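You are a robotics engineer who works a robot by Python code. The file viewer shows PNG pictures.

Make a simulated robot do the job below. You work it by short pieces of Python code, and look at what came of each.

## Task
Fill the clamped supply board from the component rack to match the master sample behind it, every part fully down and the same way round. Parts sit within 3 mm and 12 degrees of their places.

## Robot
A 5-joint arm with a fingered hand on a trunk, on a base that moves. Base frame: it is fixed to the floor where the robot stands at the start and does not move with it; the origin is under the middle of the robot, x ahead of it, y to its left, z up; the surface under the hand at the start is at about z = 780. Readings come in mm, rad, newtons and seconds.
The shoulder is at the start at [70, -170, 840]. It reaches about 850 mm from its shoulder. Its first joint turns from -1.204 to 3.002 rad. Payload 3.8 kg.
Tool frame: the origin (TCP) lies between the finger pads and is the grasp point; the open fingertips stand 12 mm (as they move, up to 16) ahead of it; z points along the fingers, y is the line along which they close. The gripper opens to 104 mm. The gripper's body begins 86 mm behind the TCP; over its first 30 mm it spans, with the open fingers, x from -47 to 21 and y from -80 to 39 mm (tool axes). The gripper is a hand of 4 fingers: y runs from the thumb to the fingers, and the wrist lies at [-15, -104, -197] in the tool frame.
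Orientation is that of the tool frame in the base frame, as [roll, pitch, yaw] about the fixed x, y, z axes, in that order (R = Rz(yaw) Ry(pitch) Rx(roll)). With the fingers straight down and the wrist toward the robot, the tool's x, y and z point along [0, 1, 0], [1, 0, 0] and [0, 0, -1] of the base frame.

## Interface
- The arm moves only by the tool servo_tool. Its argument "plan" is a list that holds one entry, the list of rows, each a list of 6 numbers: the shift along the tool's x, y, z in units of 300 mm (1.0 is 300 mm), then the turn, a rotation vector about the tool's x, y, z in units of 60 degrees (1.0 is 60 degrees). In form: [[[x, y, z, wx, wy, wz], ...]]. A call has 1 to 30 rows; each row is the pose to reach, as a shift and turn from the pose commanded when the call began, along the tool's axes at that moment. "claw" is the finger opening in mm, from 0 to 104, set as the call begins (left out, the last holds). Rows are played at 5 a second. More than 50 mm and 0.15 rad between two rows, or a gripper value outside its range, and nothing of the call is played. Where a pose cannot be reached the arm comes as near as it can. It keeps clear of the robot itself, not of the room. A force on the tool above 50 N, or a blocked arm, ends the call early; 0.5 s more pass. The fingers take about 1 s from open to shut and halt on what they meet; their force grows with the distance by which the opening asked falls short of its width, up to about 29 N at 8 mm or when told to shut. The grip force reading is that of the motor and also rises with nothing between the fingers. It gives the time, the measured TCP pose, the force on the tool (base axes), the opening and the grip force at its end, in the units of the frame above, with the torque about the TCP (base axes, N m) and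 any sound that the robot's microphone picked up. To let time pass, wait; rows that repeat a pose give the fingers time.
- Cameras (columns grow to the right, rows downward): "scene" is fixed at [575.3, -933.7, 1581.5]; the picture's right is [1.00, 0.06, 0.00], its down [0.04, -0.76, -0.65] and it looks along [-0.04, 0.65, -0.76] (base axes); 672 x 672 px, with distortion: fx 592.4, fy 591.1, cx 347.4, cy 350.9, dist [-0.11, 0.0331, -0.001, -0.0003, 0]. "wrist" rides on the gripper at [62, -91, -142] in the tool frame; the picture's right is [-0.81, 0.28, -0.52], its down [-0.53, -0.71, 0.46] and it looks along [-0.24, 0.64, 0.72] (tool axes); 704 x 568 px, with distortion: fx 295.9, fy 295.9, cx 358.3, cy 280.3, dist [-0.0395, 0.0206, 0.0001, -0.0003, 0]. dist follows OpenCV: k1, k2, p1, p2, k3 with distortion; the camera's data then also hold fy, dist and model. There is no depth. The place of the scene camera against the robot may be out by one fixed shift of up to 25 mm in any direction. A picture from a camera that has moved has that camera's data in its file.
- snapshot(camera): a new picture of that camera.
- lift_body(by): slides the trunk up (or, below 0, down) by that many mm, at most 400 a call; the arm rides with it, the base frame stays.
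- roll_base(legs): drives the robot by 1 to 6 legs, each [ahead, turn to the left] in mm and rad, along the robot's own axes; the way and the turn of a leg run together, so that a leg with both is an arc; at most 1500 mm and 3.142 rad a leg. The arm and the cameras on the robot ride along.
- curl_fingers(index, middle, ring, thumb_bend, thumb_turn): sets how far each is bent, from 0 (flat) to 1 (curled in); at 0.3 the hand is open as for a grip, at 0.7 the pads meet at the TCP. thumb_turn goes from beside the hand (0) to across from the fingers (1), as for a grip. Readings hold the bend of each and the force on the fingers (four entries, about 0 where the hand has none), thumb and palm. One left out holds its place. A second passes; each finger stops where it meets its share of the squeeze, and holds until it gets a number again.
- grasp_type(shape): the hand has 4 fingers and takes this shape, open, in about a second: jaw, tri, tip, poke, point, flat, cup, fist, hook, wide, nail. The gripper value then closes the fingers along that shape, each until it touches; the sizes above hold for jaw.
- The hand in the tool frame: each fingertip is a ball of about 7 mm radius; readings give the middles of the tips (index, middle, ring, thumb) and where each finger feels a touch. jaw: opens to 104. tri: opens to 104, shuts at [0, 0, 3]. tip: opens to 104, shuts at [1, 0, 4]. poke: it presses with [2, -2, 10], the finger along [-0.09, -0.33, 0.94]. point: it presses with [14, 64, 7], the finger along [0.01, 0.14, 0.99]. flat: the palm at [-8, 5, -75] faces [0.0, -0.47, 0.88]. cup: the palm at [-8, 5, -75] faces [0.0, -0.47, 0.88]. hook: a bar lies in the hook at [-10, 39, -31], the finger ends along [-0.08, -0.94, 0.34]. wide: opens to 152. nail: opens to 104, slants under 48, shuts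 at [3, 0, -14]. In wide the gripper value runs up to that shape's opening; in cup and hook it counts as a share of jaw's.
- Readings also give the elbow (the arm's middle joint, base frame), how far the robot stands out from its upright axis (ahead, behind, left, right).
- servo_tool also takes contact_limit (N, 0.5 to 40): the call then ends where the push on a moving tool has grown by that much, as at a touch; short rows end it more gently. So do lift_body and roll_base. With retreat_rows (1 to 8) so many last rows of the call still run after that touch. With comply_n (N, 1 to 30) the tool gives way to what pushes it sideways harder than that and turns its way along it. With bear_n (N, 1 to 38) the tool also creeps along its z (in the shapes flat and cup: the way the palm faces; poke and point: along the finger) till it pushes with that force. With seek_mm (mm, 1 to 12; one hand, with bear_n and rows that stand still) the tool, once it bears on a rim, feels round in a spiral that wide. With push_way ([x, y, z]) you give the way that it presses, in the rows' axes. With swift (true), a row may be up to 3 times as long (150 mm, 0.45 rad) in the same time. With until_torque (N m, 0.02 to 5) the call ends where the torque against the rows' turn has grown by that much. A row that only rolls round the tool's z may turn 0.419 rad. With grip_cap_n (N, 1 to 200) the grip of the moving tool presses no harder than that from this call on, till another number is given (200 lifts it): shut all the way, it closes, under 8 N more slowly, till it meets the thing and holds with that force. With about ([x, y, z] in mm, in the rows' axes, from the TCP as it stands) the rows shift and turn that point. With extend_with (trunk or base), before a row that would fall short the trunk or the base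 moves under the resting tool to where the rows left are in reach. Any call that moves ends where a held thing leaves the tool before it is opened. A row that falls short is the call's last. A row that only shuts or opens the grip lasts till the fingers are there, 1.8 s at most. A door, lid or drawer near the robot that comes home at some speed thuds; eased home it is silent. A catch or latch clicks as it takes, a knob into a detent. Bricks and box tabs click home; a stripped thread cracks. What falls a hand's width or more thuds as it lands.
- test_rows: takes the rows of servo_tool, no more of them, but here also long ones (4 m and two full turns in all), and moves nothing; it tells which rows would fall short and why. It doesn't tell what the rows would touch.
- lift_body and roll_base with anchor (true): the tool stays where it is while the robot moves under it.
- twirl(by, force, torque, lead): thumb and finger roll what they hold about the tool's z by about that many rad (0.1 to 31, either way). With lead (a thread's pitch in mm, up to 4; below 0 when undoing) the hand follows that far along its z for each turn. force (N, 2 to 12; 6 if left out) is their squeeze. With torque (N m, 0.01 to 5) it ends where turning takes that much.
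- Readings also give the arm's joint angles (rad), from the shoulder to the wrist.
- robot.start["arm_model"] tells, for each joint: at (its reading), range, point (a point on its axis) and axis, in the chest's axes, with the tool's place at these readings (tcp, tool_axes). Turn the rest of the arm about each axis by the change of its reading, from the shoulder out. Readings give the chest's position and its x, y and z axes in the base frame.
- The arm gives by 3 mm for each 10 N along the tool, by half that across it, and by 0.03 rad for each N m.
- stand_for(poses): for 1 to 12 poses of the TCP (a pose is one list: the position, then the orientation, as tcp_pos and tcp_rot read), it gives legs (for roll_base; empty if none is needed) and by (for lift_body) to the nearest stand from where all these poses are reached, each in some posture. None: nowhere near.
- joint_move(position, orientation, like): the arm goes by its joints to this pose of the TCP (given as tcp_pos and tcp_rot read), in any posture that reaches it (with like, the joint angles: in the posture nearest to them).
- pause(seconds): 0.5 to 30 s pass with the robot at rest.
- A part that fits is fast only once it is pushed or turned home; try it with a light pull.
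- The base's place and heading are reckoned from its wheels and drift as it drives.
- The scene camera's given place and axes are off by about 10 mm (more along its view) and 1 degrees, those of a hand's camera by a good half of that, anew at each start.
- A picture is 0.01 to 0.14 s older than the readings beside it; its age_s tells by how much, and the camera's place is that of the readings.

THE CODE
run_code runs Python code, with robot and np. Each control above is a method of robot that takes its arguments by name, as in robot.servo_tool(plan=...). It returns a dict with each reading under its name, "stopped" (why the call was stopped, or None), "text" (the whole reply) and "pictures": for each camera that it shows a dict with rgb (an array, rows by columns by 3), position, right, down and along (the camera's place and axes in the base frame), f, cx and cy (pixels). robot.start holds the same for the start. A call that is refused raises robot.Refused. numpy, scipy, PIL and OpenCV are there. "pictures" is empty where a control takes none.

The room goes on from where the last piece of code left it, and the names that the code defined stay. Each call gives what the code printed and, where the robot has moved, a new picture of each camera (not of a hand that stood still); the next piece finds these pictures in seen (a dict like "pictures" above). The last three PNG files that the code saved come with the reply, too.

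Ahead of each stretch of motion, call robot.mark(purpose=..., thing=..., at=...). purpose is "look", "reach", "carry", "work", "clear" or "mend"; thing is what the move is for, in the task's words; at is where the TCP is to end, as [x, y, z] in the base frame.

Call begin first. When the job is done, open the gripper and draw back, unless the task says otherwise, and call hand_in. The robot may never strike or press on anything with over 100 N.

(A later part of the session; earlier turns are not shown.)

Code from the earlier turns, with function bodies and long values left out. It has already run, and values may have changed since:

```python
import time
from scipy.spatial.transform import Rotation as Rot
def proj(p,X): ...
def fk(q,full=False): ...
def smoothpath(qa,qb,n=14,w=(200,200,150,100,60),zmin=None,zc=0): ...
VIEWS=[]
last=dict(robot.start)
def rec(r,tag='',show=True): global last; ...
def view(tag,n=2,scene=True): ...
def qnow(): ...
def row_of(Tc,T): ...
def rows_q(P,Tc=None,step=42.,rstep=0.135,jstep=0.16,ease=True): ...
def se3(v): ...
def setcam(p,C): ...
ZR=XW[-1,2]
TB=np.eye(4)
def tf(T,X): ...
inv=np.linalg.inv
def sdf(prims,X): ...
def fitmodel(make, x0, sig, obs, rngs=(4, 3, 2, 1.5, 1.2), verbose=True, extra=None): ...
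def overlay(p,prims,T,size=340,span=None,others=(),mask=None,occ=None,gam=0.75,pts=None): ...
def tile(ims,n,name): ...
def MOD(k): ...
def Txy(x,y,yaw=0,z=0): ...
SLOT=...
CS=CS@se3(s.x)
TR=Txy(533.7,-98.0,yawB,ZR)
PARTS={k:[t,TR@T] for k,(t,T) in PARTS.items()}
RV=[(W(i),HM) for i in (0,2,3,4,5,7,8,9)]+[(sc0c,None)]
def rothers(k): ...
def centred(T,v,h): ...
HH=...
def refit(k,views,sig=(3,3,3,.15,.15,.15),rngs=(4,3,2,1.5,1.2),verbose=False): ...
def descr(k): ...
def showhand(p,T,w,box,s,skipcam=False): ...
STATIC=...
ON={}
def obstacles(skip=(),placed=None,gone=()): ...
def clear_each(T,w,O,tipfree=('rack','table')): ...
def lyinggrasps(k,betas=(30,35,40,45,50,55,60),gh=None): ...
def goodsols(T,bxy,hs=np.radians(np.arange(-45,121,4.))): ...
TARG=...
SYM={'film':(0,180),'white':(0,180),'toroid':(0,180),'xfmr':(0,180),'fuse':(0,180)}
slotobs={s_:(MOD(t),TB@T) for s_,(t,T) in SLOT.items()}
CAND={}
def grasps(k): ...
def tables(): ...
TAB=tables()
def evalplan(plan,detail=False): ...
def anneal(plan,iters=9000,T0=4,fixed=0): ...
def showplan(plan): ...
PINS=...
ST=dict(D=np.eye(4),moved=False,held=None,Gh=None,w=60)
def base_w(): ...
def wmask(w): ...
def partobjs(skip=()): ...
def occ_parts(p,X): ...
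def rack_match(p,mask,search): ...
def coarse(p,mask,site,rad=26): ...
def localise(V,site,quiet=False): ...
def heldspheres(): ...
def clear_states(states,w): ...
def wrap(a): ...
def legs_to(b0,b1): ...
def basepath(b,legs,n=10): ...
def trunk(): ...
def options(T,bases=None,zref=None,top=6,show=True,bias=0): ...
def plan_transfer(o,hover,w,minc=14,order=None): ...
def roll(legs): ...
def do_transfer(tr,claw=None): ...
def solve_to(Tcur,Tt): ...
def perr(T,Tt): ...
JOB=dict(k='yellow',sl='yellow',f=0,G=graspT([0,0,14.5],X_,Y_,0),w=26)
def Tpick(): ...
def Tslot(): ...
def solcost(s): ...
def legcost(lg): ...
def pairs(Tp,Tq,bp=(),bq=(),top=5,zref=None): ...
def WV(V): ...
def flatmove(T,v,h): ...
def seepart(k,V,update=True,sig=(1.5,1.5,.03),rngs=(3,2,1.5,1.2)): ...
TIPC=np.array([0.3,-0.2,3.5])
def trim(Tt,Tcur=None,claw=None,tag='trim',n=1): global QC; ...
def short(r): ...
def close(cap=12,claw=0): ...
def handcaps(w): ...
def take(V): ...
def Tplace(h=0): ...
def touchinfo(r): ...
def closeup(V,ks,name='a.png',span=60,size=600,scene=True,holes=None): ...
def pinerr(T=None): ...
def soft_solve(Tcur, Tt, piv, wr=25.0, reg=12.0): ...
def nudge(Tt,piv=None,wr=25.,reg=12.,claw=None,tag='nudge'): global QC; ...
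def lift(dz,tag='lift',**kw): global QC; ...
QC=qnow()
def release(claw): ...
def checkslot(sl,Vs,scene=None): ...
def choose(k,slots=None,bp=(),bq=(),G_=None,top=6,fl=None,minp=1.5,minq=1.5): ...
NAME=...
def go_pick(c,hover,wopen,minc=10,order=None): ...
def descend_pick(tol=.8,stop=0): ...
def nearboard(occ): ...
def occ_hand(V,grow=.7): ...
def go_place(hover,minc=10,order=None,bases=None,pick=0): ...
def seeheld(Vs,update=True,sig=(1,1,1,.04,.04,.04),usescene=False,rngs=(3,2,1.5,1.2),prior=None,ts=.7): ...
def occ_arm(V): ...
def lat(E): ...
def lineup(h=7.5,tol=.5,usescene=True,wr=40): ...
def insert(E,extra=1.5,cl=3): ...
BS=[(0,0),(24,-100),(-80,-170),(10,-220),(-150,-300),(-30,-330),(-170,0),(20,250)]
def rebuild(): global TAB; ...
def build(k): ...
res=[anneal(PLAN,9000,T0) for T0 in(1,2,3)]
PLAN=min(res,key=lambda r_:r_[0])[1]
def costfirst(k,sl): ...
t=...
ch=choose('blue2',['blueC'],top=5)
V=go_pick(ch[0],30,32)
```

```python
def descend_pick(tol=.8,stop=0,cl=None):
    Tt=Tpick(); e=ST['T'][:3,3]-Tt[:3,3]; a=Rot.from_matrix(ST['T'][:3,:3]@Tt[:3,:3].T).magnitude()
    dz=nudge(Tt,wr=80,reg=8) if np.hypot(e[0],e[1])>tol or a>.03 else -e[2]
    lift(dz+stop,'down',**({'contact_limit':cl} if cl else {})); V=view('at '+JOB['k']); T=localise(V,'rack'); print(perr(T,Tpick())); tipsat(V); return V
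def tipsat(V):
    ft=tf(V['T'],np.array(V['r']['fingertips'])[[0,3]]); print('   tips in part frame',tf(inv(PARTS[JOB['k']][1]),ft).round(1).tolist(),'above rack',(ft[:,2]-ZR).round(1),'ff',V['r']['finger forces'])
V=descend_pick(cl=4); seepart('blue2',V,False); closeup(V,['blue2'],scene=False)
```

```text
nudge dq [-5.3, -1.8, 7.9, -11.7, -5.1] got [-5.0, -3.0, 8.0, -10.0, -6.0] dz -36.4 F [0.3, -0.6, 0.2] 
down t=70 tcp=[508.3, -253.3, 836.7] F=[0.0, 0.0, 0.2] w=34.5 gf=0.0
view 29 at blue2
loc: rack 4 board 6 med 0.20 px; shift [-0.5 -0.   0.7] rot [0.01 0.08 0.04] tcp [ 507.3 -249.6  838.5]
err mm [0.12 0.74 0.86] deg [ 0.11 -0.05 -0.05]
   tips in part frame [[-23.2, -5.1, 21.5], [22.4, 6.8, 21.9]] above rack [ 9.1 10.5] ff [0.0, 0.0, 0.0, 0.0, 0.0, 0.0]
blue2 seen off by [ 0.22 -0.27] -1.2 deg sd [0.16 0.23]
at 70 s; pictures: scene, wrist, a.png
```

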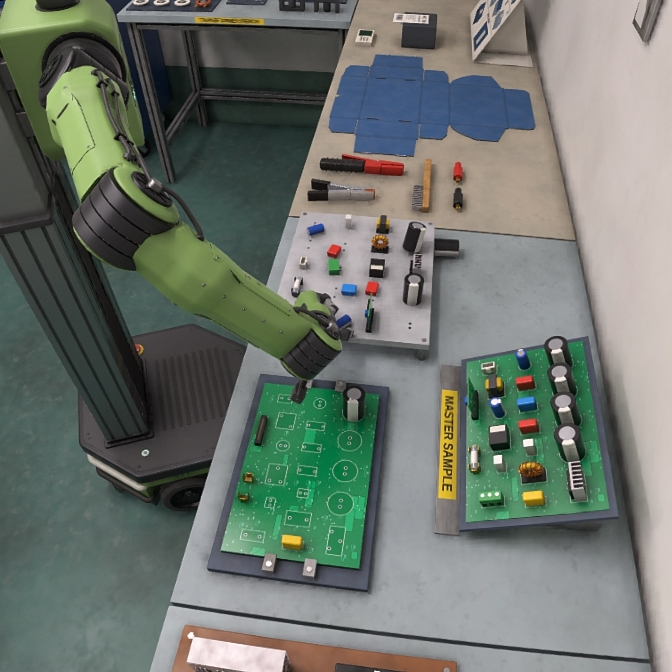

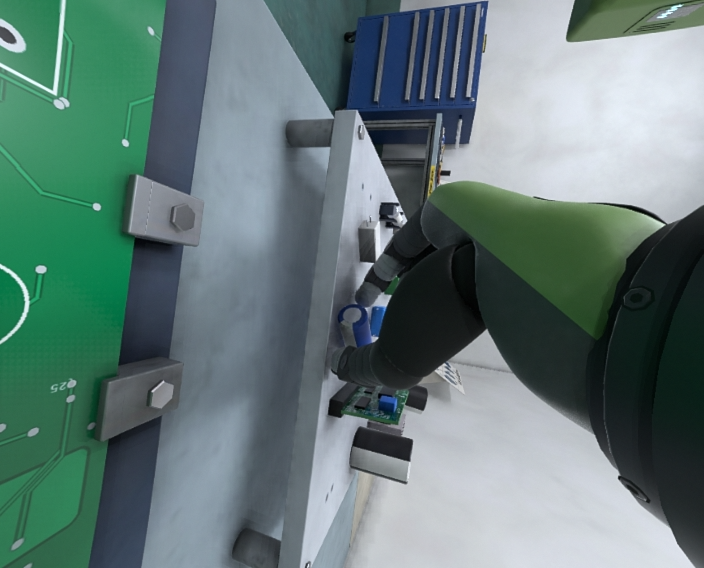

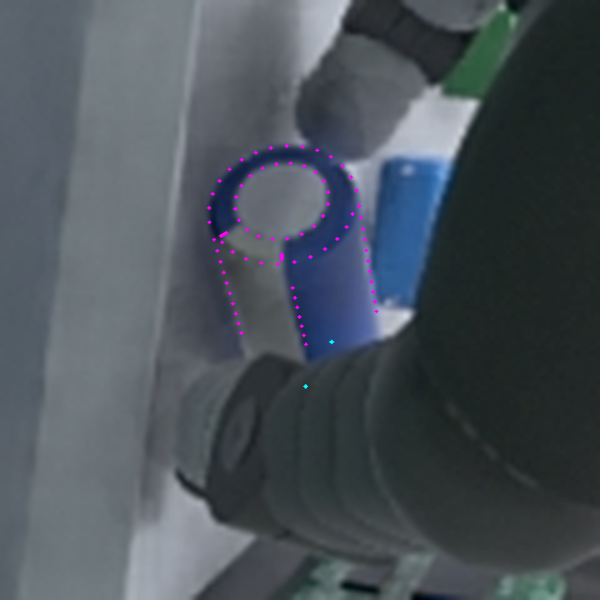

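```python
lift(-1.0,'down',contact_limit=3); close(12); V=view('grip blue2'); localise(V,'rack'); tipsat(V); take(V); seeheld([V],False,sig=(1,1,1,.06,.06,.06)); closeup(V,['blue2'],scene=False)
```

```text
down t=70 tcp=[505.5, -253.6, 836.7] F=[-0.7, 0.3, 0.9] w=34.5 gf=0.1
close t=72 tcp=[505.6, -253.7, 836.7] F=[-1.2, 0.5, -0.4] w=18.3 gf=12.1 EX {'mean force': [-0.1, 0.05, 0.06], 'touch': [[0.7, 9.0, 3.5], None, None, [0.8, -8.2, 2.2]]}
   tips [0.8, 14.8, 3.2] [0.6, -13.5, 1.9] ff [6.3, 0.1, 0.0, 0.0, 6.2, 0.0] bend [0.65, 0.94, 0.96, 0.64, 1.0]
view 30 grip blue2
loc: rack 5 board 6 med 0.15 px; shift [ 0.6 -0.1  0.3] rot [0.02 0.02 0.02] tcp [ 507.  -249.8  837.6]
   tips in part frame [[-15.1, -3.7, 22.3], [12.3, 3.6, 23.3]] above rack [8.6 9.6] ff [6.3, 0.1, 0.0, 0.0, 6.2, 0.0]
   n [61] med px 0.14 inl 0.84
   in hand moved [-0.6   1.1   0.09] [ 2.1 -0.2 -2.4] sd [0.24 0.44 0.55] [1.3 0.9 0.9] gap [ 1.61 -0.18]
at 72 s; pictures: scene, wrist, a.png
```

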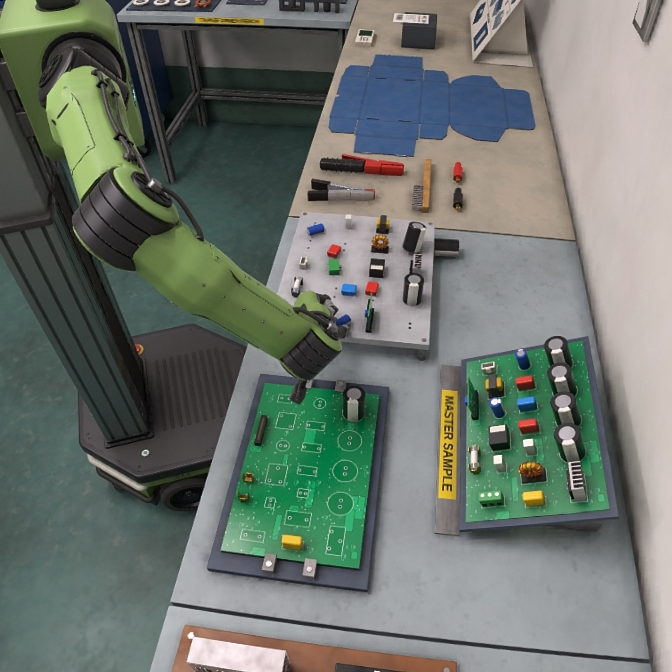

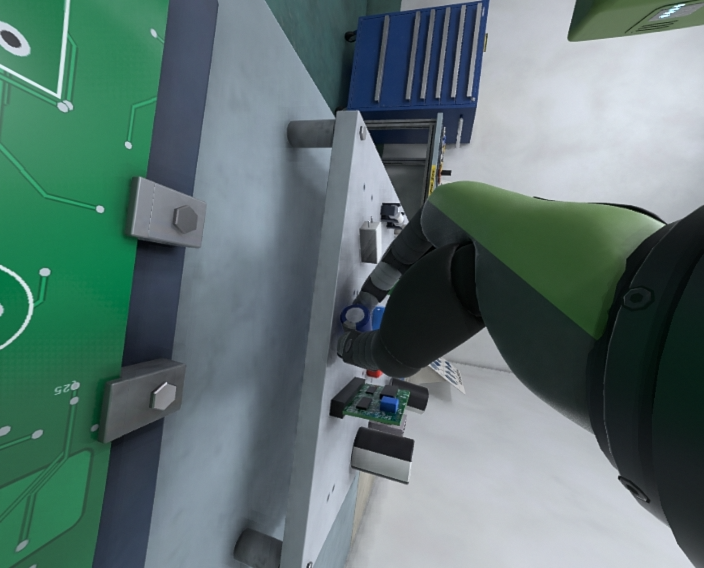

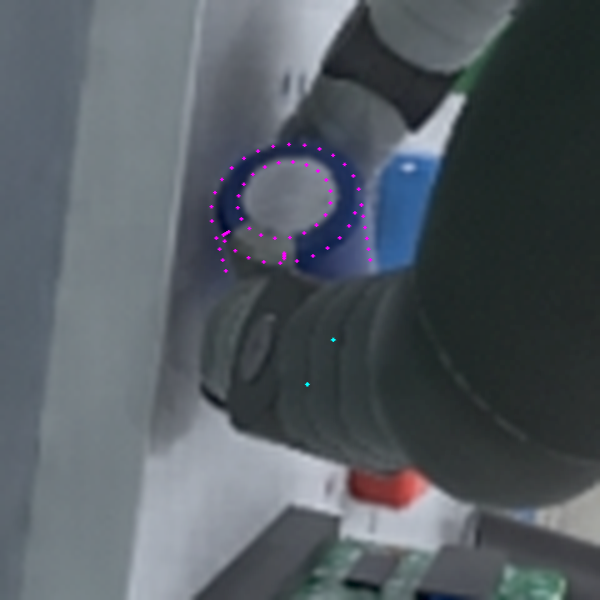

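```python
seeheld([V],True,sig=(1,1,.7,.04,.04,.04))
V=go_place(25); print(last['fingertips'][0],last['fingertips'][3],last['finger forces']); seeheld([V],False,usescene=True,sig=(1,1,1,.06,.06,.06)); pinerr(); closeup(V,['blue2'],span=50,holes=True)
```

```text
n [62] med px 0.15 inl 0.82
   in hand moved [-0.6   1.09  0.06] [ 1.7 -0.1 -2.2] sd [0.22 0.39 0.48] [1.2 0.9 0.9] gap [ 1.61 -0.19]
0 c6.9 base [2. 3.] h6 q [-0.32  0.95  2.14 -1.38  2.33] z1171 dq0.063 dz17 [[0.0, -0.26]]
1 c7.3 base [2. 3.] h9 q [-0.44  1.06  2.13 -1.34  2.52] z1183 dq0.080 dz16 [[0.0, -0.21]]
transfer: trunk +42 to 1226, hover 55, order ba, clear (10.4, 'bigB', 33) rows 28 max tcp z 880
lift t=73 tcp=[507.5, -254.0, 878.7] F=[0.0, 0.3, 0.2] w=16.1 gf=12.1 EX {'touch': [[0.2, 9.1, 3.3], None, None, [0.1, -7.2, 3.0]]}
roll t=74 tcp=[425.7, -375.4, 878.8] F=[0.2, 0.3, -0.3] w=16.1 gf=12.3 EX {'touch': [[0.1, 8.7, 3.5], None, None, [-1.3, -8.0, 3.3]]}
would fall short: row 25 (row 25: the arm can't take that pose from this posture; short by 7.0 mm and 6.126 rad; another posture of the arm reaches the last pose; with extend_with the robot looks for a place from which the rows are in reach)
fingertips at the last pose, as now bent (base frame): [[486.0, -412.0, 877.0], [439.0, -402.0, 919.0], [421.0, -402.0, 914.0], [483.0, -384.0, 878.0]]
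Traceback (most recent call last):
  File "code59", line 3, in <module>
    V=go_place(25); print(last['fingertips'][0],last['fingertips'][3],last['finger forces']); seeheld([V],False,usescene=True,sig=(1,1,1,.06,.06,.06)); pinerr(); closeup(V,['blue2'],span=50,holes=True)
  File "code52", line 8, in go_place
    do_transfer(tr); V=view('hover slot '+JOB['sl']); localise(V,'board'); return V
    ~~~~~~~~~~~^^^^
RuntimeError: rows short
at 74 s; pictures: scene, wrist
```

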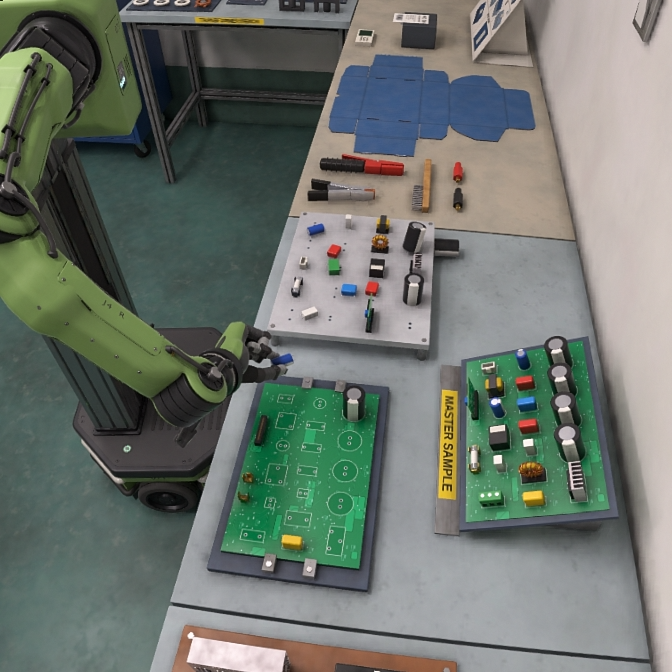

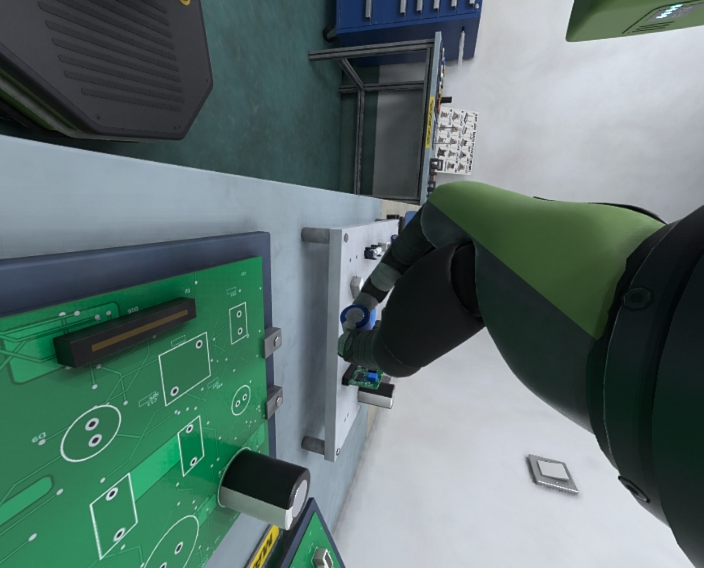

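```python
V=view('mid blue2'); localise(V,'board'); Vmid=V; seeheld([V],False,usescene=True,sig=(1,1,1,.06,.06,.06))
def unwrap_rows(rows):
    rows=np.array(rows); prev=np.zeros(3)
    for r_ in rows:
        v=r_[3:]*np.radians(60); n=np.linalg.norm(v)
        if n>1e-6:
            alt=v*(1-2*np.pi/n)
            if np.linalg.norm(alt-prev)<np.linalg.norm(v-prev): v=alt
        r_[3:]=v/np.radians(60); prev=v
    return rows
def calls_q(P):
    _,Qr=rows_q(P); qs=np.array(P[0]); out=[]; i=0; N=len(Qr)
    def mk(qs,Q_): return unwrap_rows([row_of(fk(qs),fk(q)) for q in Q_])
    R_=mk(qs,Qr); d=np.linalg.norm(np.diff(R_[:,3:],axis=0),axis=1)*np.radians(60)
    if N<=30 and np.linalg.norm(R_[:,3:],axis=1).max()*np.radians(60)<3.0: return [(R_.tolist(),Qr[-1])]
    h=N//2; return [(mk(qs,Qr[:h]).tolist(),Qr[h-1]),(mk(Qr[h-1],Qr[h:]).tolist(),Qr[-1])]
def goq(P,tag,claw=None,**kw):
    global QC
    if claw is not None: kw['claw']=claw
    for rows,qe in calls_q(P):
        t_=robot.test_rows(plan=[rows])['text']
        if not t_.startswith('every'): print(t_); raise RuntimeError('rows short')
        r=rec(robot.servo_tool(plan=[rows],**kw),tag); QC=qe.copy(); kw.pop('claw',None)
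        if r['stopped']: QC=qnow(); raise RuntimeError('stopped')
    if np.abs(qnow()-QC).max()>.025: print('   dq',(qnow()-QC).round(3).tolist())
    return r
def do_transfer(tr,claw=None):
    if abs(tr['zt']-trunk())>4: lift(tr['zt']-trunk())
    if tr['od']=='ba': roll(tr['o']['legs'])
    goq(tr['P'],'arm',claw)
    if tr['od']=='ab': roll(tr['o']['legs'])
def short(r):
    s='t=%.0f tcp=%s F=%s w=%s'%(r['time_s'],r['tcp_pos'],r['contact_force'],r['gripper_width'])
    if r.get('stopped'): s+=' STOPPED: '+str(r['stopped'])[:70]
    ex={k:v for k,v in r.items() if k not in robot.start and not k.startswith('joints allow') and k!='touch'}
    return s+(' EX '+str(ex) if ex else '')
op=options(Tplace(),top=2); o=[o for o in op if not o['legs']][0]
P=smoothpath(QC,o['q'],n=10,zmin=min(fk(QC)[2,3],fk(o['q'])[2,3])); b=base_w(); print(o['q'],o['z'],trunk(),clear_states([(np.r_[q,trunk()],b) for q in rows_q(P)[1]],16))
closeup(V,['blue2'],span=50)
```

```text
view 31 mid blue2
loc: rack 2 board 86 med 0.10 px; shift [-2.1 -2.7  0.1] rot [ 0.07 -0.04 -0.4 ] tcp [ 424.  -374.9  879.2]
   n [62, 40] med px 0.21 inl 0.86
   in hand moved [ 0.39 -0.45  0.13] [ 1.2  2.2 -0.5] sd [0.15 0.26 0.33] [1.1 0.9 0.8] gap [ 0.64 -0.6 ]
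0 c6.7 base [1. 1.] h6 q [-0.31  0.95  2.15 -1.39  2.32] z1170 dq0.063 dz17 []
1 c6.7 base [1. 1.] h6 q [-0.29  0.93  2.15 -1.4   2.3 ] z1168 dq0.064 dz17 []
[-0.31  0.95  2.15 -1.39  2.32] 1169.5459757524814 1223.9 (8.1, 'bigB', 18)
at 74 s; pictures: a.png
```

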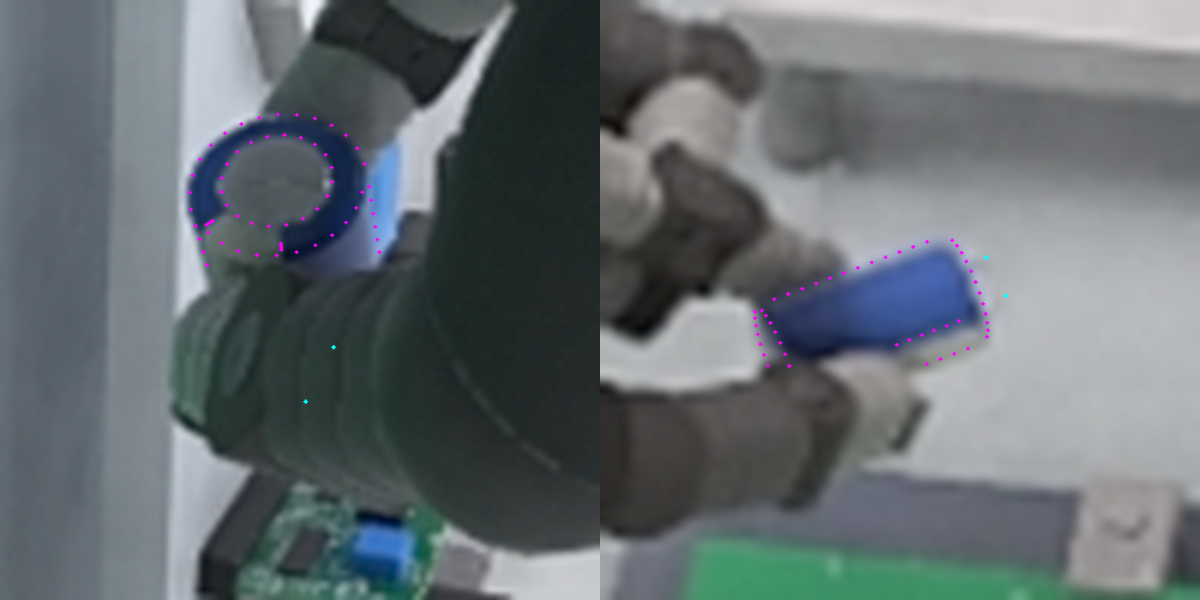

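```python
seeheld([V],True,usescene=True,sig=(1,1,1,.05,.05,.05))
goq(P,'arm'); V=view('hover slot blueC'); localise(V,'board'); print(last['fingertips'][0],last['fingertips'][3],last['finger forces'])
seeheld([V],False,usescene=True,sig=(.6,.6,.6,.03,.03,.03)); seeheld([Vmid,V],False,usescene=True,sig=(.6,.6,.6,.03,.03,.03)); pinerr(); closeup(V,['blue2'],span=50,holes=True)
```

```text
n [61, 40] med px 0.21 inl 0.86
   in hand moved [ 0.37 -0.45  0.11] [ 1.3  2.  -0.4] sd [0.15 0.26 0.33] [1.1 0.9 0.8] gap [ 0.65 -0.61]
arm t=78 tcp=[518.5, -362.9, 879.3] F=[0.0, 0.5, -0.6] w=16.1
arm t=81 tcp=[483.8, -396.9, 880.4] F=[-0.1, 0.1, -0.3] w=16.1
view 32 hover slot blueC
loc: rack 2 board 51 med 0.13 px; shift [ 0.3 -1.   0.5] rot [0.04 0.03 0.09] tcp [ 483.4 -397.6  880.9]
[-0.1, 13.4, 3.5] [0.6, -13.5, 1.9] [9.6, 0.0, 0.0, 0.1, 9.6, 0.0]
   n [64, 62] med px 0.15 inl 0.88
   in hand moved [ 0.05 -0.14 -0.32] [-0.2 -0.6 -0.7] sd [0.12 0.18 0.18] [0.9 0.8 0.8] gap [ 0.79 -0.77]
   n [62, 42, 64, 62] med px 0.18 inl 0.87
   in hand moved [ 0.06 -0.25 -0.36] [ 0.1 -0.5 -0.3] sd [0.09 0.14 0.16] [0.7 0.6 0.6] gap [ 0.89 -0.87]
   pins off (slot frame) [[-5.74, 2.18, 56.07], [-5.75, 2.32, 56.21]] tilt/yaw [-2.1 -1.1  1. ]
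at 81 s; pictures: scene, wrist, a.png
```

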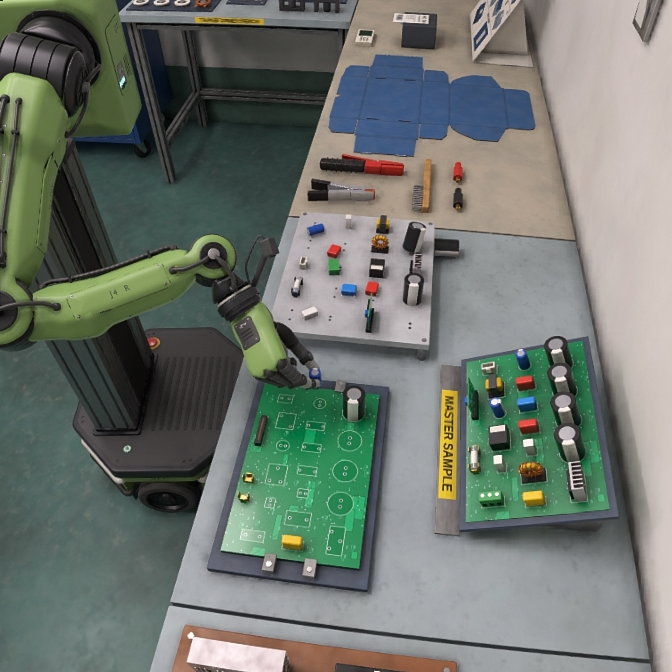

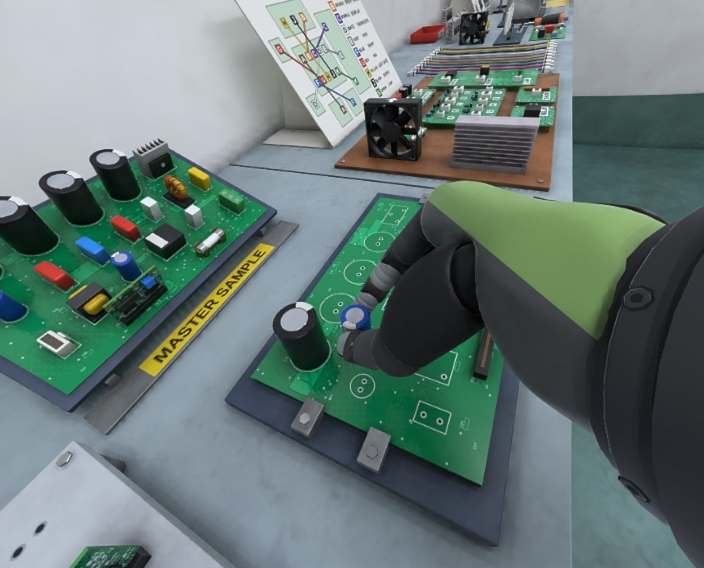

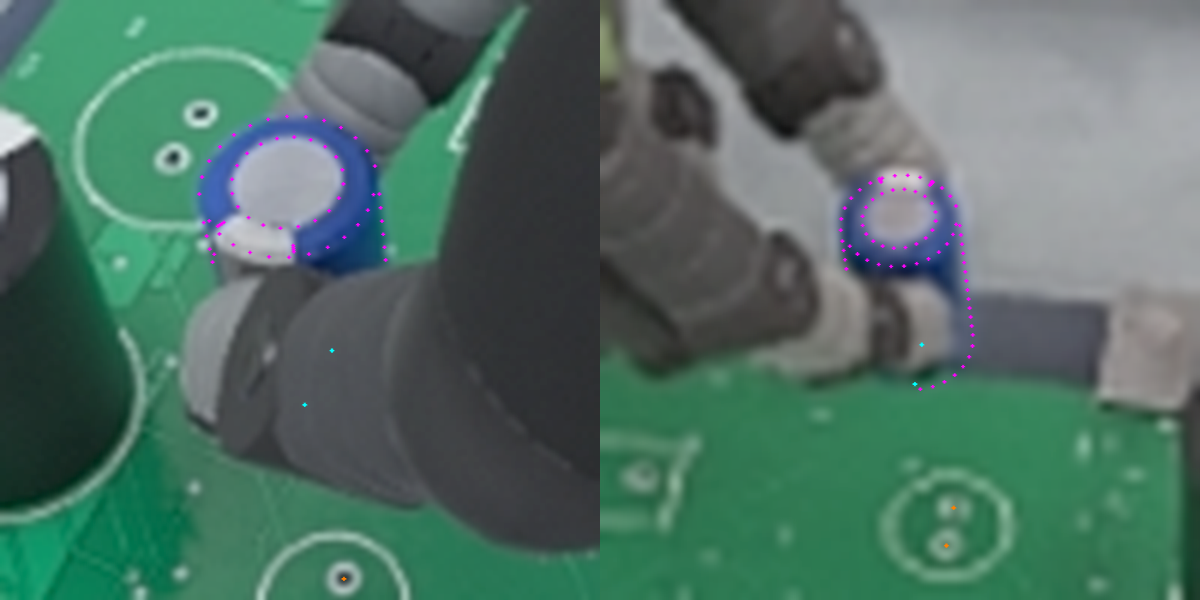

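```python
GAP0=np.array([4.65,4.55])
def seeheld(Vs,update=True,sig=(1,1,1,.04,.04,.04),usescene=False,rngs=(3,2,1.5,1.2),prior=None,ts=.7):
    k=ST['held']; t=PARTS[k][0]; pr=MOD(t); G=inv(ST['Gh'] if prior is None else prior); obs=[];Ts=[]; C=Txy(*TIPC[:2],0,TIPC[2]); keep=PARTS[k][1]
    for V in Vs:
        PARTS[k][1]=V['T']@G; oth=rothers(k)
        obs.append(dict(p=WV(V),occ=occ_hand(V),others=oth)); Ts.append(V['T'])
        if usescene: obs.append(dict(p=setcam(V['s'],CS),occ=occ_arm(V),others=oth,rs=.6,w=.8)); Ts.append(V['T'])
    PARTS[k][1]=keep
    mv=lambda x:C@se3(x)@inv(C)@G; ft=np.array(Vs[-1]['r']['fingertips'])[[0,3]]
    gap=lambda x:sdf(pr,tf(inv(mv(x)),ft))-GAP0
    extra=lambda x:np.array([(gap(x)[0]-gap(x)[1])/2/ts])
    x,sd,sc_=fitmodel(lambda x:(pr,[T@mv(x) for T in Ts]),np.zeros(6),sig,obs,rngs,True,extra)
    print('   in hand moved',x[:3].round(2),np.degrees(x[3:]).round(1),'sd',sd[:3].round(2),np.degrees(sd[3:]).round(1),'gap',gap(x).round(2))
    if update: ST['Gh']=inv(mv(x)); PARTS[k][1]=Vs[-1]['T']@mv(x)
    return x
seeheld([Vmid,V],True,usescene=True,sig=(.6,.6,.6,.03,.03,.03))
V,E=lineup()
if lat(E)<.7: V,E=insert(E)
closeup(V,['blue2'],span=50,holes=True)
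```

```text
n [62, 42, 64, 62] med px 0.18 inl 0.87
   in hand moved [ 0.06 -0.29 -0.39] [ 0.2 -0.6 -0.2] sd [0.09 0.14 0.16] [0.7 0.6 0.6] gap [ 0.24 -0.21]
nudge dq [44.7, -35.4, 11.9, -52.1, -54.1] got [56.0, -45.0, 13.0, -66.0, -63.0] dz -54.8 F [0.6, -0.3, -0.4] 
down t=83 tcp=[487.2, -389.4, 832.4] F=[-0.6, -0.1, -0.8] w=16.1
view 33 over blueC
loc: rack 0 board 67 med 0.13 px; shift [ 0.3 -0.9  0.1] rot [0.04 0.06 0.04] tcp [ 487.3 -391.   833.1]
   n [64, 62] med px 0.23 inl 0.85
   in hand moved [-0.02  0.   -0.01] [-0.  -0.2 -0.2] sd [0.12 0.14 0.17] [0.  0.7 0.6] gap [ 0.23 -0.21]
   pins off (slot frame) [[1.14, -0.35, 8.57], [1.14, -0.27, 8.66]] tilt/yaw [-0.6 -0.7  0.6]
nudge dq [5.7, -2.1, -0.0, -11.3, -8.6] got [4.0, -2.0, -3.0, -7.0, -14.0] dz -1.7 F [-0.8, 0.3, -0.9] 
view 34 over blueC
   pins off (slot frame) [[-0.61, -0.07, 8.02], [-0.61, 0.01, 8.06]] tilt/yaw [-0.2 -0.3  0.6]
nudge dq [5.5, -4.1, 2.6, -9.7, -3.1] got [8.0, -7.0, 3.0, -14.0, -6.0] dz -1.5 F [0.4, 0.4, -0.8] 
view 35 over blueC
   pins off (slot frame) [[0.2, 0.01, 9.16], [0.2, 0.05, 9.2]] tilt/yaw [-0.1 -0.3  0.3]
insert t=85 tcp=[487.2, -391.4, 823.7] F=[0.7, -0.6, 1.0] w=16.1
view 36 in blueC
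   pins off (slot frame) [[-0.07, 0.34, -0.27], [-0.07, 0.36, -0.24]] tilt/yaw [-0.2 -0.2  0.1]
   n [63, 56] med px 0.18 inl 0.87
   in hand moved [-0.18  0.02 -0.43] [ 0.2 -2.   0. ] sd [0.15 0.21 0.23] [1.  1.  0.8] gap [ 0.22 -0.19]
at 85 s; pictures: scene, wrist, a.png
```

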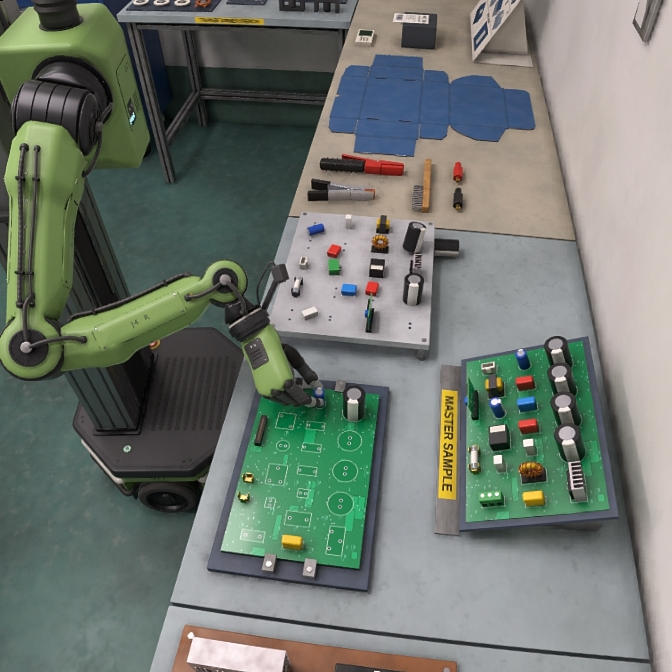

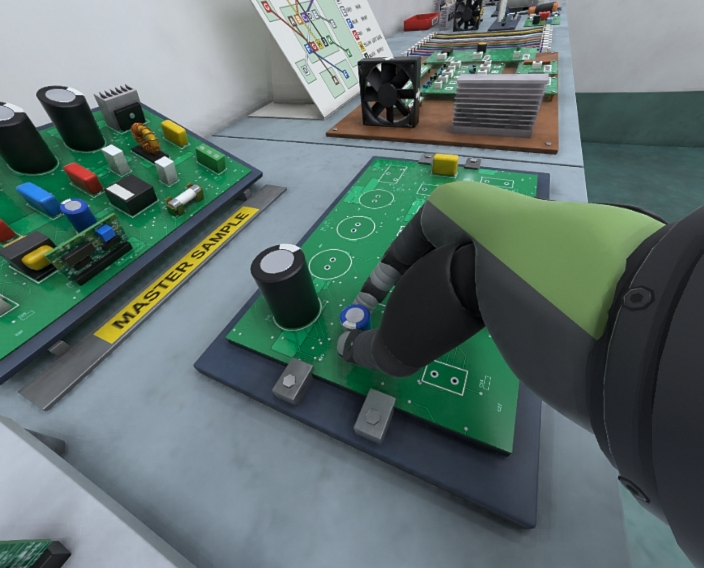

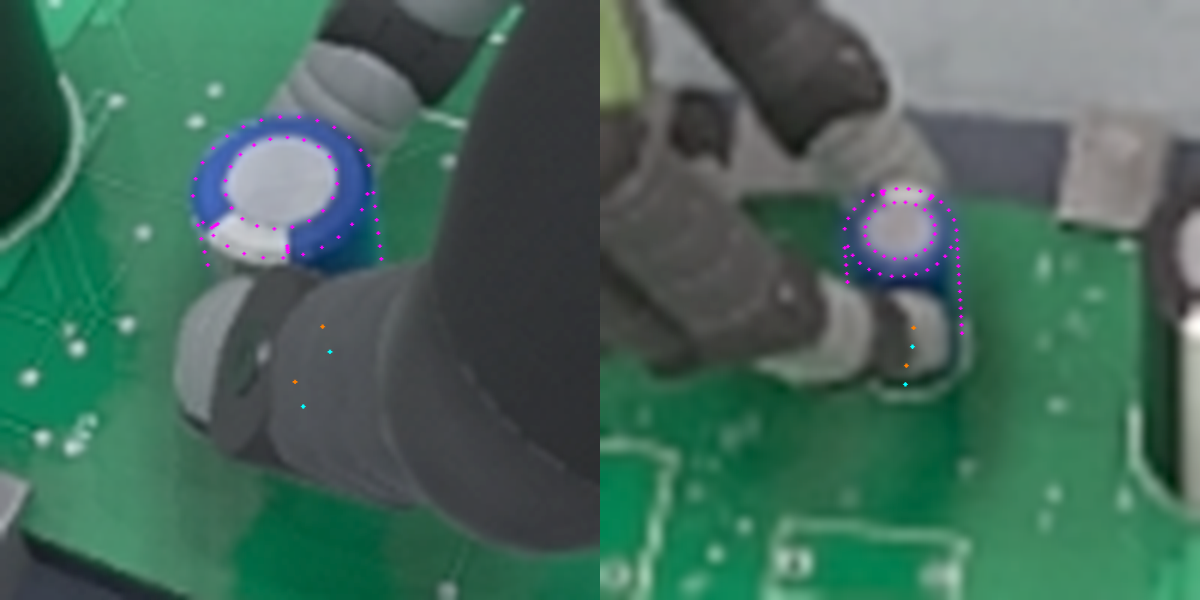

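```python
lift(-1.6,'seat',contact_limit=3); V=view('seat'); localise(V,'board',True); pinerr()
def letgo(w):
    robot.mark(purpose='clear',thing=NAME[JOB['k']],at=(ST['T'][:3,3]+[0,0,45]).round().tolist())
    sl=JOB['sl']; release(w); V=view('released '+sl); localise(V,'board',True); checkslot(sl,[V],[V]); return V
def checkslot(sl,Vs,scene=None):
    k=ON[sl]; t,T=PARTS[k]; pr=MOD(t); obs=[dict(p=WV(V),occ=occ_hand(V,1.5),others=rothers(k)) for V in Vs]+[dict(p=setcam(V['s'],CS),occ=occ_arm(V),others=rothers(k),rs=.7) for V in (scene or [])]
    x,sd,_=fitmodel(lambda x:(pr,[centred(T,x,HH[t]*1.4)]*len(obs)),np.zeros(6),(1.5,1.5,2,.04,.04,.08),obs,(3,2,1.5,1.2),False)
    print(sl,'vs master place: mm',x[:3].round(1),'deg',np.degrees(x[3:]).round(1),'sd',sd[:3].round(1))
V=letgo(28)
outs=[]
for vi in (22,27,31,38):
    V_=VIEWS[vi]; p=setcam(V_['s'],CS); T=V_['T']; c=proj(p,tf(T,[0,0,-22]))[0].round(); ft=np.array(V_['r']['fingertips']); outs.append(showhand(p,T,ft[0,1]-ft[3,1]-15,(c[0]-42,c[1]-42,c[0]+42,c[1]+42),7.5))
tile(outs,2,'a.png')
```

```text
seat t=86 tcp=[487.2, -391.3, 823.5] F=[-0.1, -0.1, 1.2] w=16.1 STOPPED: the force on the tool changed by as much as was asked; the commanded p
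view 37 seat
   pins off (slot frame) [[-0.0, 0.31, -0.45], [-0.01, 0.32, -0.43]] tilt/yaw [-0.1 -0.2  0.1]
open t=88 tcp=[488.3, -391.0, 823.9] F=[-0.4, -0.2, 0.3] w=29.8 EX {'mean force': [0.06, 0.1, 0.35]}
view 38 released blueC
blueC vs master place: mm [-0.1  0.3 -0.1] deg [ 1.4  0.3 -0.9] sd [0.2 0.1 0.2]
at 88 s; pictures: scene, wrist, a.png
```

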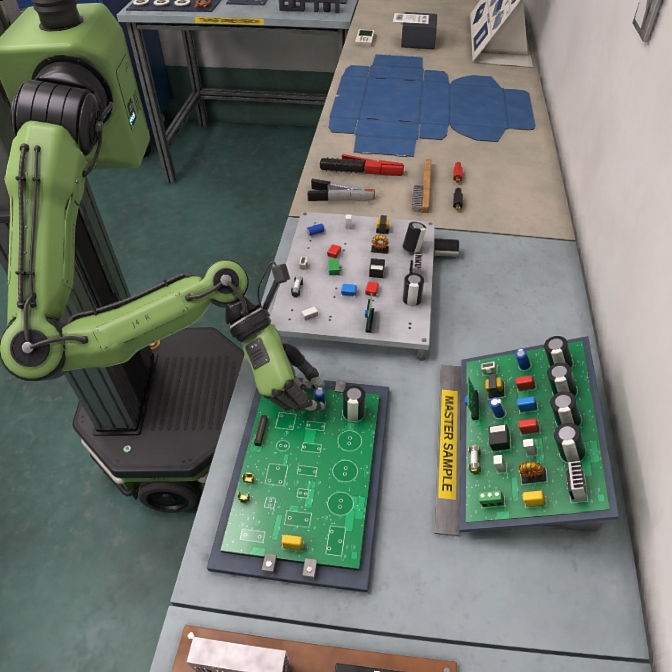

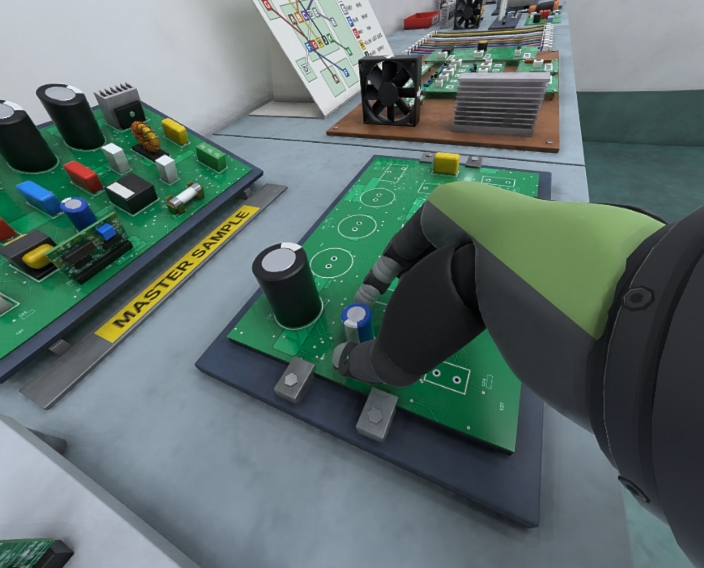

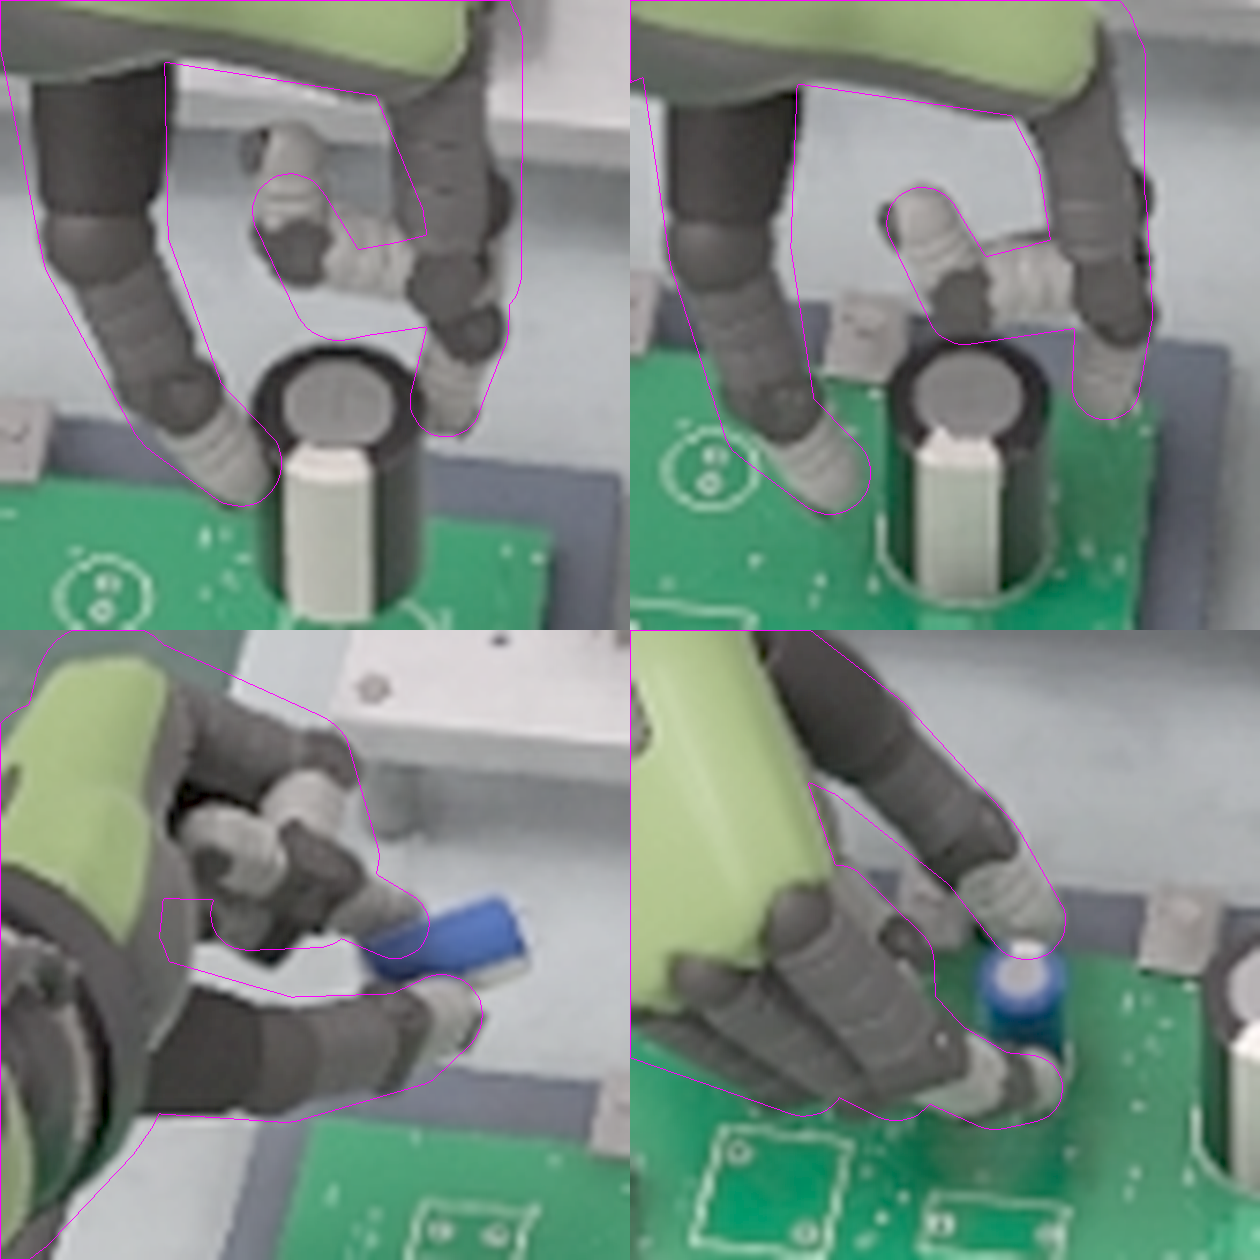

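```python
k='term'; T=PARTS[k][1]
for gh in(9,10.5,12):
    for (sg,b),G in lyinggrasps(k,(45,50,55,60),gh):
        if sg<0: continue
        Tw=T@G; c=clear_each(Tw,34,obstacles(skip=[k])); Tq=TB@SLOT['term'][1]@G; cq=clear_each(Tq,37,obstacles(skip=[k]),tipfree=())
        print(gh,b,{n:round(v,1) for n,v in c.items() if v<7},{n:round(v,1) for n,v in cq.items() if v<7})
ch=choose('term',G_=[(('L',)+n,G,28) for n,G in lyinggrasps(k,(45,50,55),10.5)],minp=-3,bp=[(-60,-170),(-30,-330)])
```

```text
9 45 {'rack': np.float64(5.2), 'redA': np.float64(-2.7)} {'pcb': np.float64(1.3)}
9 50 {'redA': np.float64(-2.3)} {'pcb': np.float64(1.3)}
9 55 {'redA': np.float64(-2.0)} {'pcb': np.float64(1.2)}
9 60 {'redA': np.float64(-1.7)} {'pcb': np.float64(1.2), 'socket': np.float64(5.0)}
10.5 45 {'rack': np.float64(5.2), 'relay': np.float64(6.5), 'redA': np.float64(-3.1)} {'pcb': np.float64(2.8)}
10.5 50 {'redA': np.float64(-2.8)} {'pcb': np.float64(2.8)}
10.5 55 {'redA': np.float64(-2.5)} {'pcb': np.float64(2.7)}
10.5 60 {'redA': np.float64(-2.2)} {'pcb': np.float64(2.7), 'socket': np.float64(6.2)}
12 45 {'rack': np.float64(5.2), 'relay': np.float64(5.4), 'redA': np.float64(-3.2)} {'pcb': np.float64(4.3)}
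12 50 {'redA': np.float64(-3.0)} {'pcb': np.float64(4.3)}
12 55 {'redA': np.float64(-2.8)} {'pcb': np.float64(4.2)}
12 60 {'redA': np.float64(-2.6)} {'pcb': np.float64(4.2)}
0 c29.0 ('L', 1, 55) term f0 clr redA -2.5 / pcb 8.4 | [1. 0.] h33 [-0.98  2.16  1.48  1.19  1.52] z1124 -> [1. 0.] h-6 [-0.08  0.99  1.81 -1.08  0.05] z1127
1 c31.2 ('L', 1, 50) term f0 clr redA -2.8 / pcb 9.4 | [1. 0.] h36 [-1.02  2.11  1.41  1.28  1.55] z1128 -> [1. 0.] h-6 [-0.07  0.89  1.68 -0.95  0.03] z1185
at 88 s; pictures: none, as the robot has not moved
```

```python
V=go_pick(ch[0],30,36); seepart('term',V,False); seepart('redA',V,False); print(last['fingertips']); closeup(V,['term','redA'],span=75)
```

```text
transfer: trunk +45 to 1204, hover 80, order ab, clear (16.0, 'bigB', 5) rows 22 max tcp z 918
lift t=90 tcp=[487.6, -389.4, 868.1] F=[-0.1, 0.0, 0.3] w=29.8
arm t=94 tcp=[386.9, -313.0, 917.4] F=[-0.4, 0.4, 0.6] w=36.6
roll t=96 tcp=[487.0, -105.4, 917.3] F=[0.4, -0.9, -0.3] w=36.6
view 39 hover term
loc: rack 8 board 0 med 0.06 px; shift [ 1.1  7.3 -0.2] rot [-0.01 -0.01  0.71] tcp [487.6 -98.1 917.3]
err mm [-2.6   1.22 79.67] deg [ 0.11 -0.28  0.3 ]
term seen off by [0.08 0.13] 0.3 deg sd [0.24 0.12]
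redA seen off by [0.34 0.38] -0.3 deg sd [0.15 0.27]
[[0.3, 25.2, 3.5], [-9.9, -4.2, -48.2], [-24.7, -7.2, -55.6], [0.1, -25.2, 2.9]]
at 96 s; pictures: scene, wrist, a.png
```

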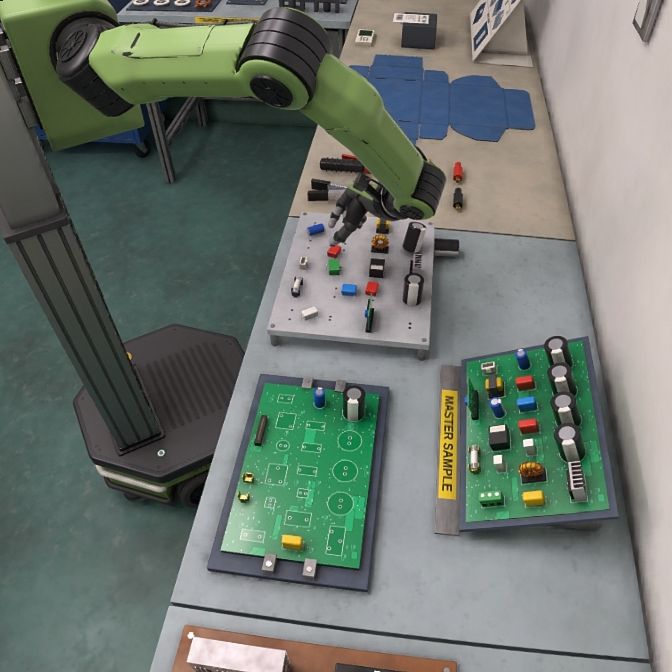

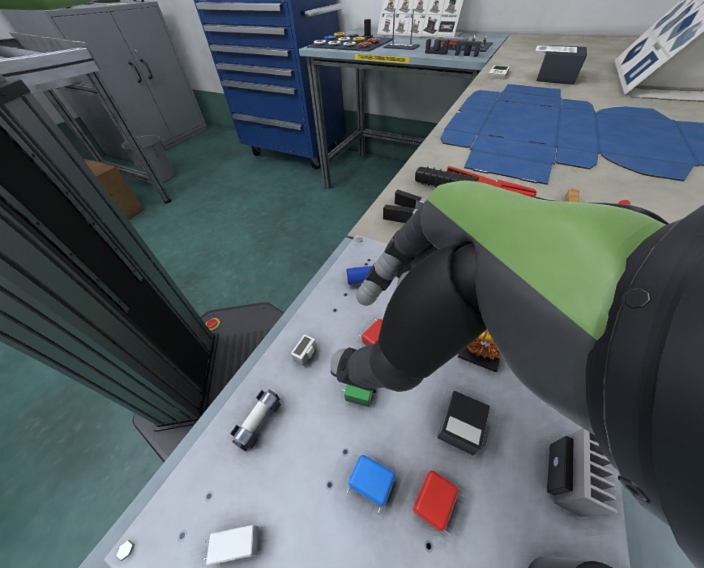

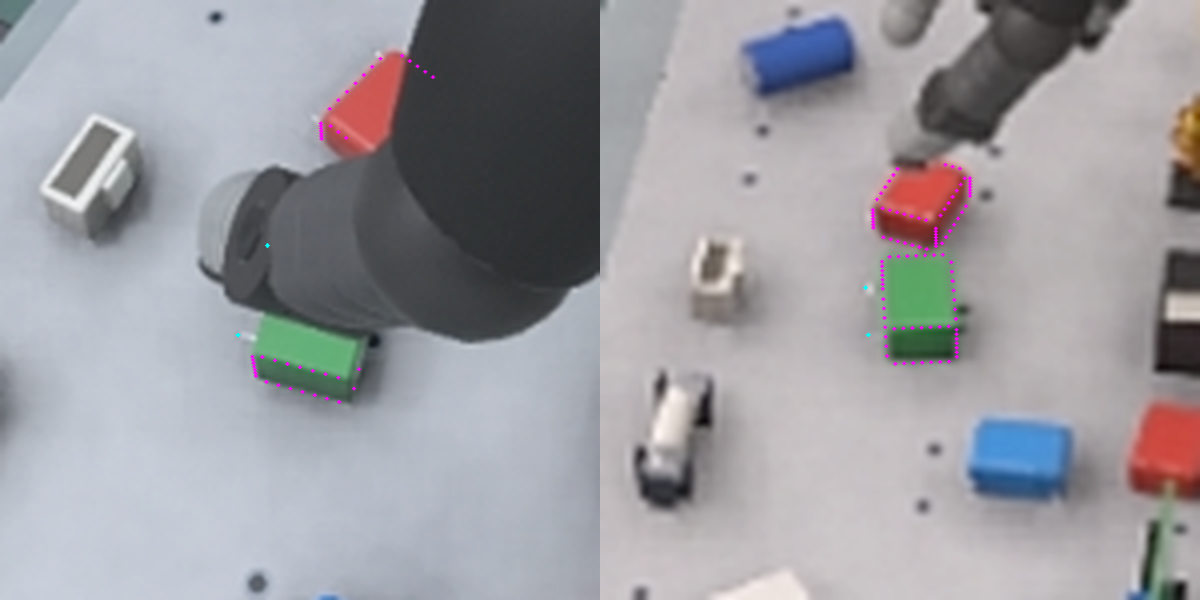

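```python
JOB['G']=JOB['G']@Txy(0,-.8)
V=descend_pick(stop=15); seepart('term',V,False)
e=tf(inv(Txy(0,0,0,15)@Tpick()),V['T'][:3,3]); print(e)
dz=-(V['T'][2,3]-Tpick()[2,3])
if abs(e[1])>.7 or np.hypot(*(V['T'][:2,3]-Tpick()[:2,3]))>1.3: dz=nudge(Tpick(),wr=60)
lift(dz-.6,'down',contact_limit=3); V=view('at term'); localise(V,'rack'); print(perr(V['T'],Tpick())); tipsat(V); seepart('term',V,False); closeup(V,['term','redA'],span=65)
```

```text
nudge dq [1.2, -1.5, -14.2, 15.8, 7.2] got [0.0, -2.0, -11.0, 16.0, 0.0] dz -82.2 F [0.1, 0.6, -0.8] 
down t=98 tcp=[489.7, -106.1, 851.0] F=[0.4, 0.4, 0.5] w=36.6
view 40 at term
loc: rack 7 board 0 med 0.11 px; shift [-0.3 -0.   0.5] rot [-0.05 -0.04  0.05] tcp [489.8 -99.4 852.6]
err mm [-0.48  0.74 15.01] deg [-0.13 -0.27 -0.07]
   tips in part frame [[25.4, 16.8, 10.2], [-25.0, 17.3, 10.6]] above rack [23.5 24. ] ff [0.0, 0.0, 0.0, 0.0, 0.0, 0.0]
term seen off by [-0.09  0.28] -0.4 deg sd [0.12 0.18]
[0.31 0.8  0.21]
nudge dq [1.5, -0.9, -5.3, 10.4, 1.1] got [0.0, -2.0, -5.0, 13.0, 0.0] dz -16.8 F [0.3, -0.2, -0.1] 
down t=101 tcp=[491.1, -108.4, 836.4] F=[0.0, 0.7, 1.1] w=37.1 STOPPED: the force on the tool changed by as much as was asked; the commanded p
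view 41 at term
loc: rack 6 board 0 med 0.15 px; shift [-0.3  0.1  1.1] rot [-0.01  0.01  0.04] tcp [ 491.  -100.5  838.3]
err mm [ 0.73 -0.4   0.68] deg [0.12 0.18 0.01]
   tips in part frame [[24.1, 2.7, 11.2], [-27.2, 3.1, 11.2]] above rack [9.4 9.8] ff [0.1, 0.1, 0.1, 0.0, 0.9, 0.0]
term seen off by [-0.07  0.28] 0.1 deg sd [0.08 0.11]
at 101 s; pictures: scene, wrist, a.png
```

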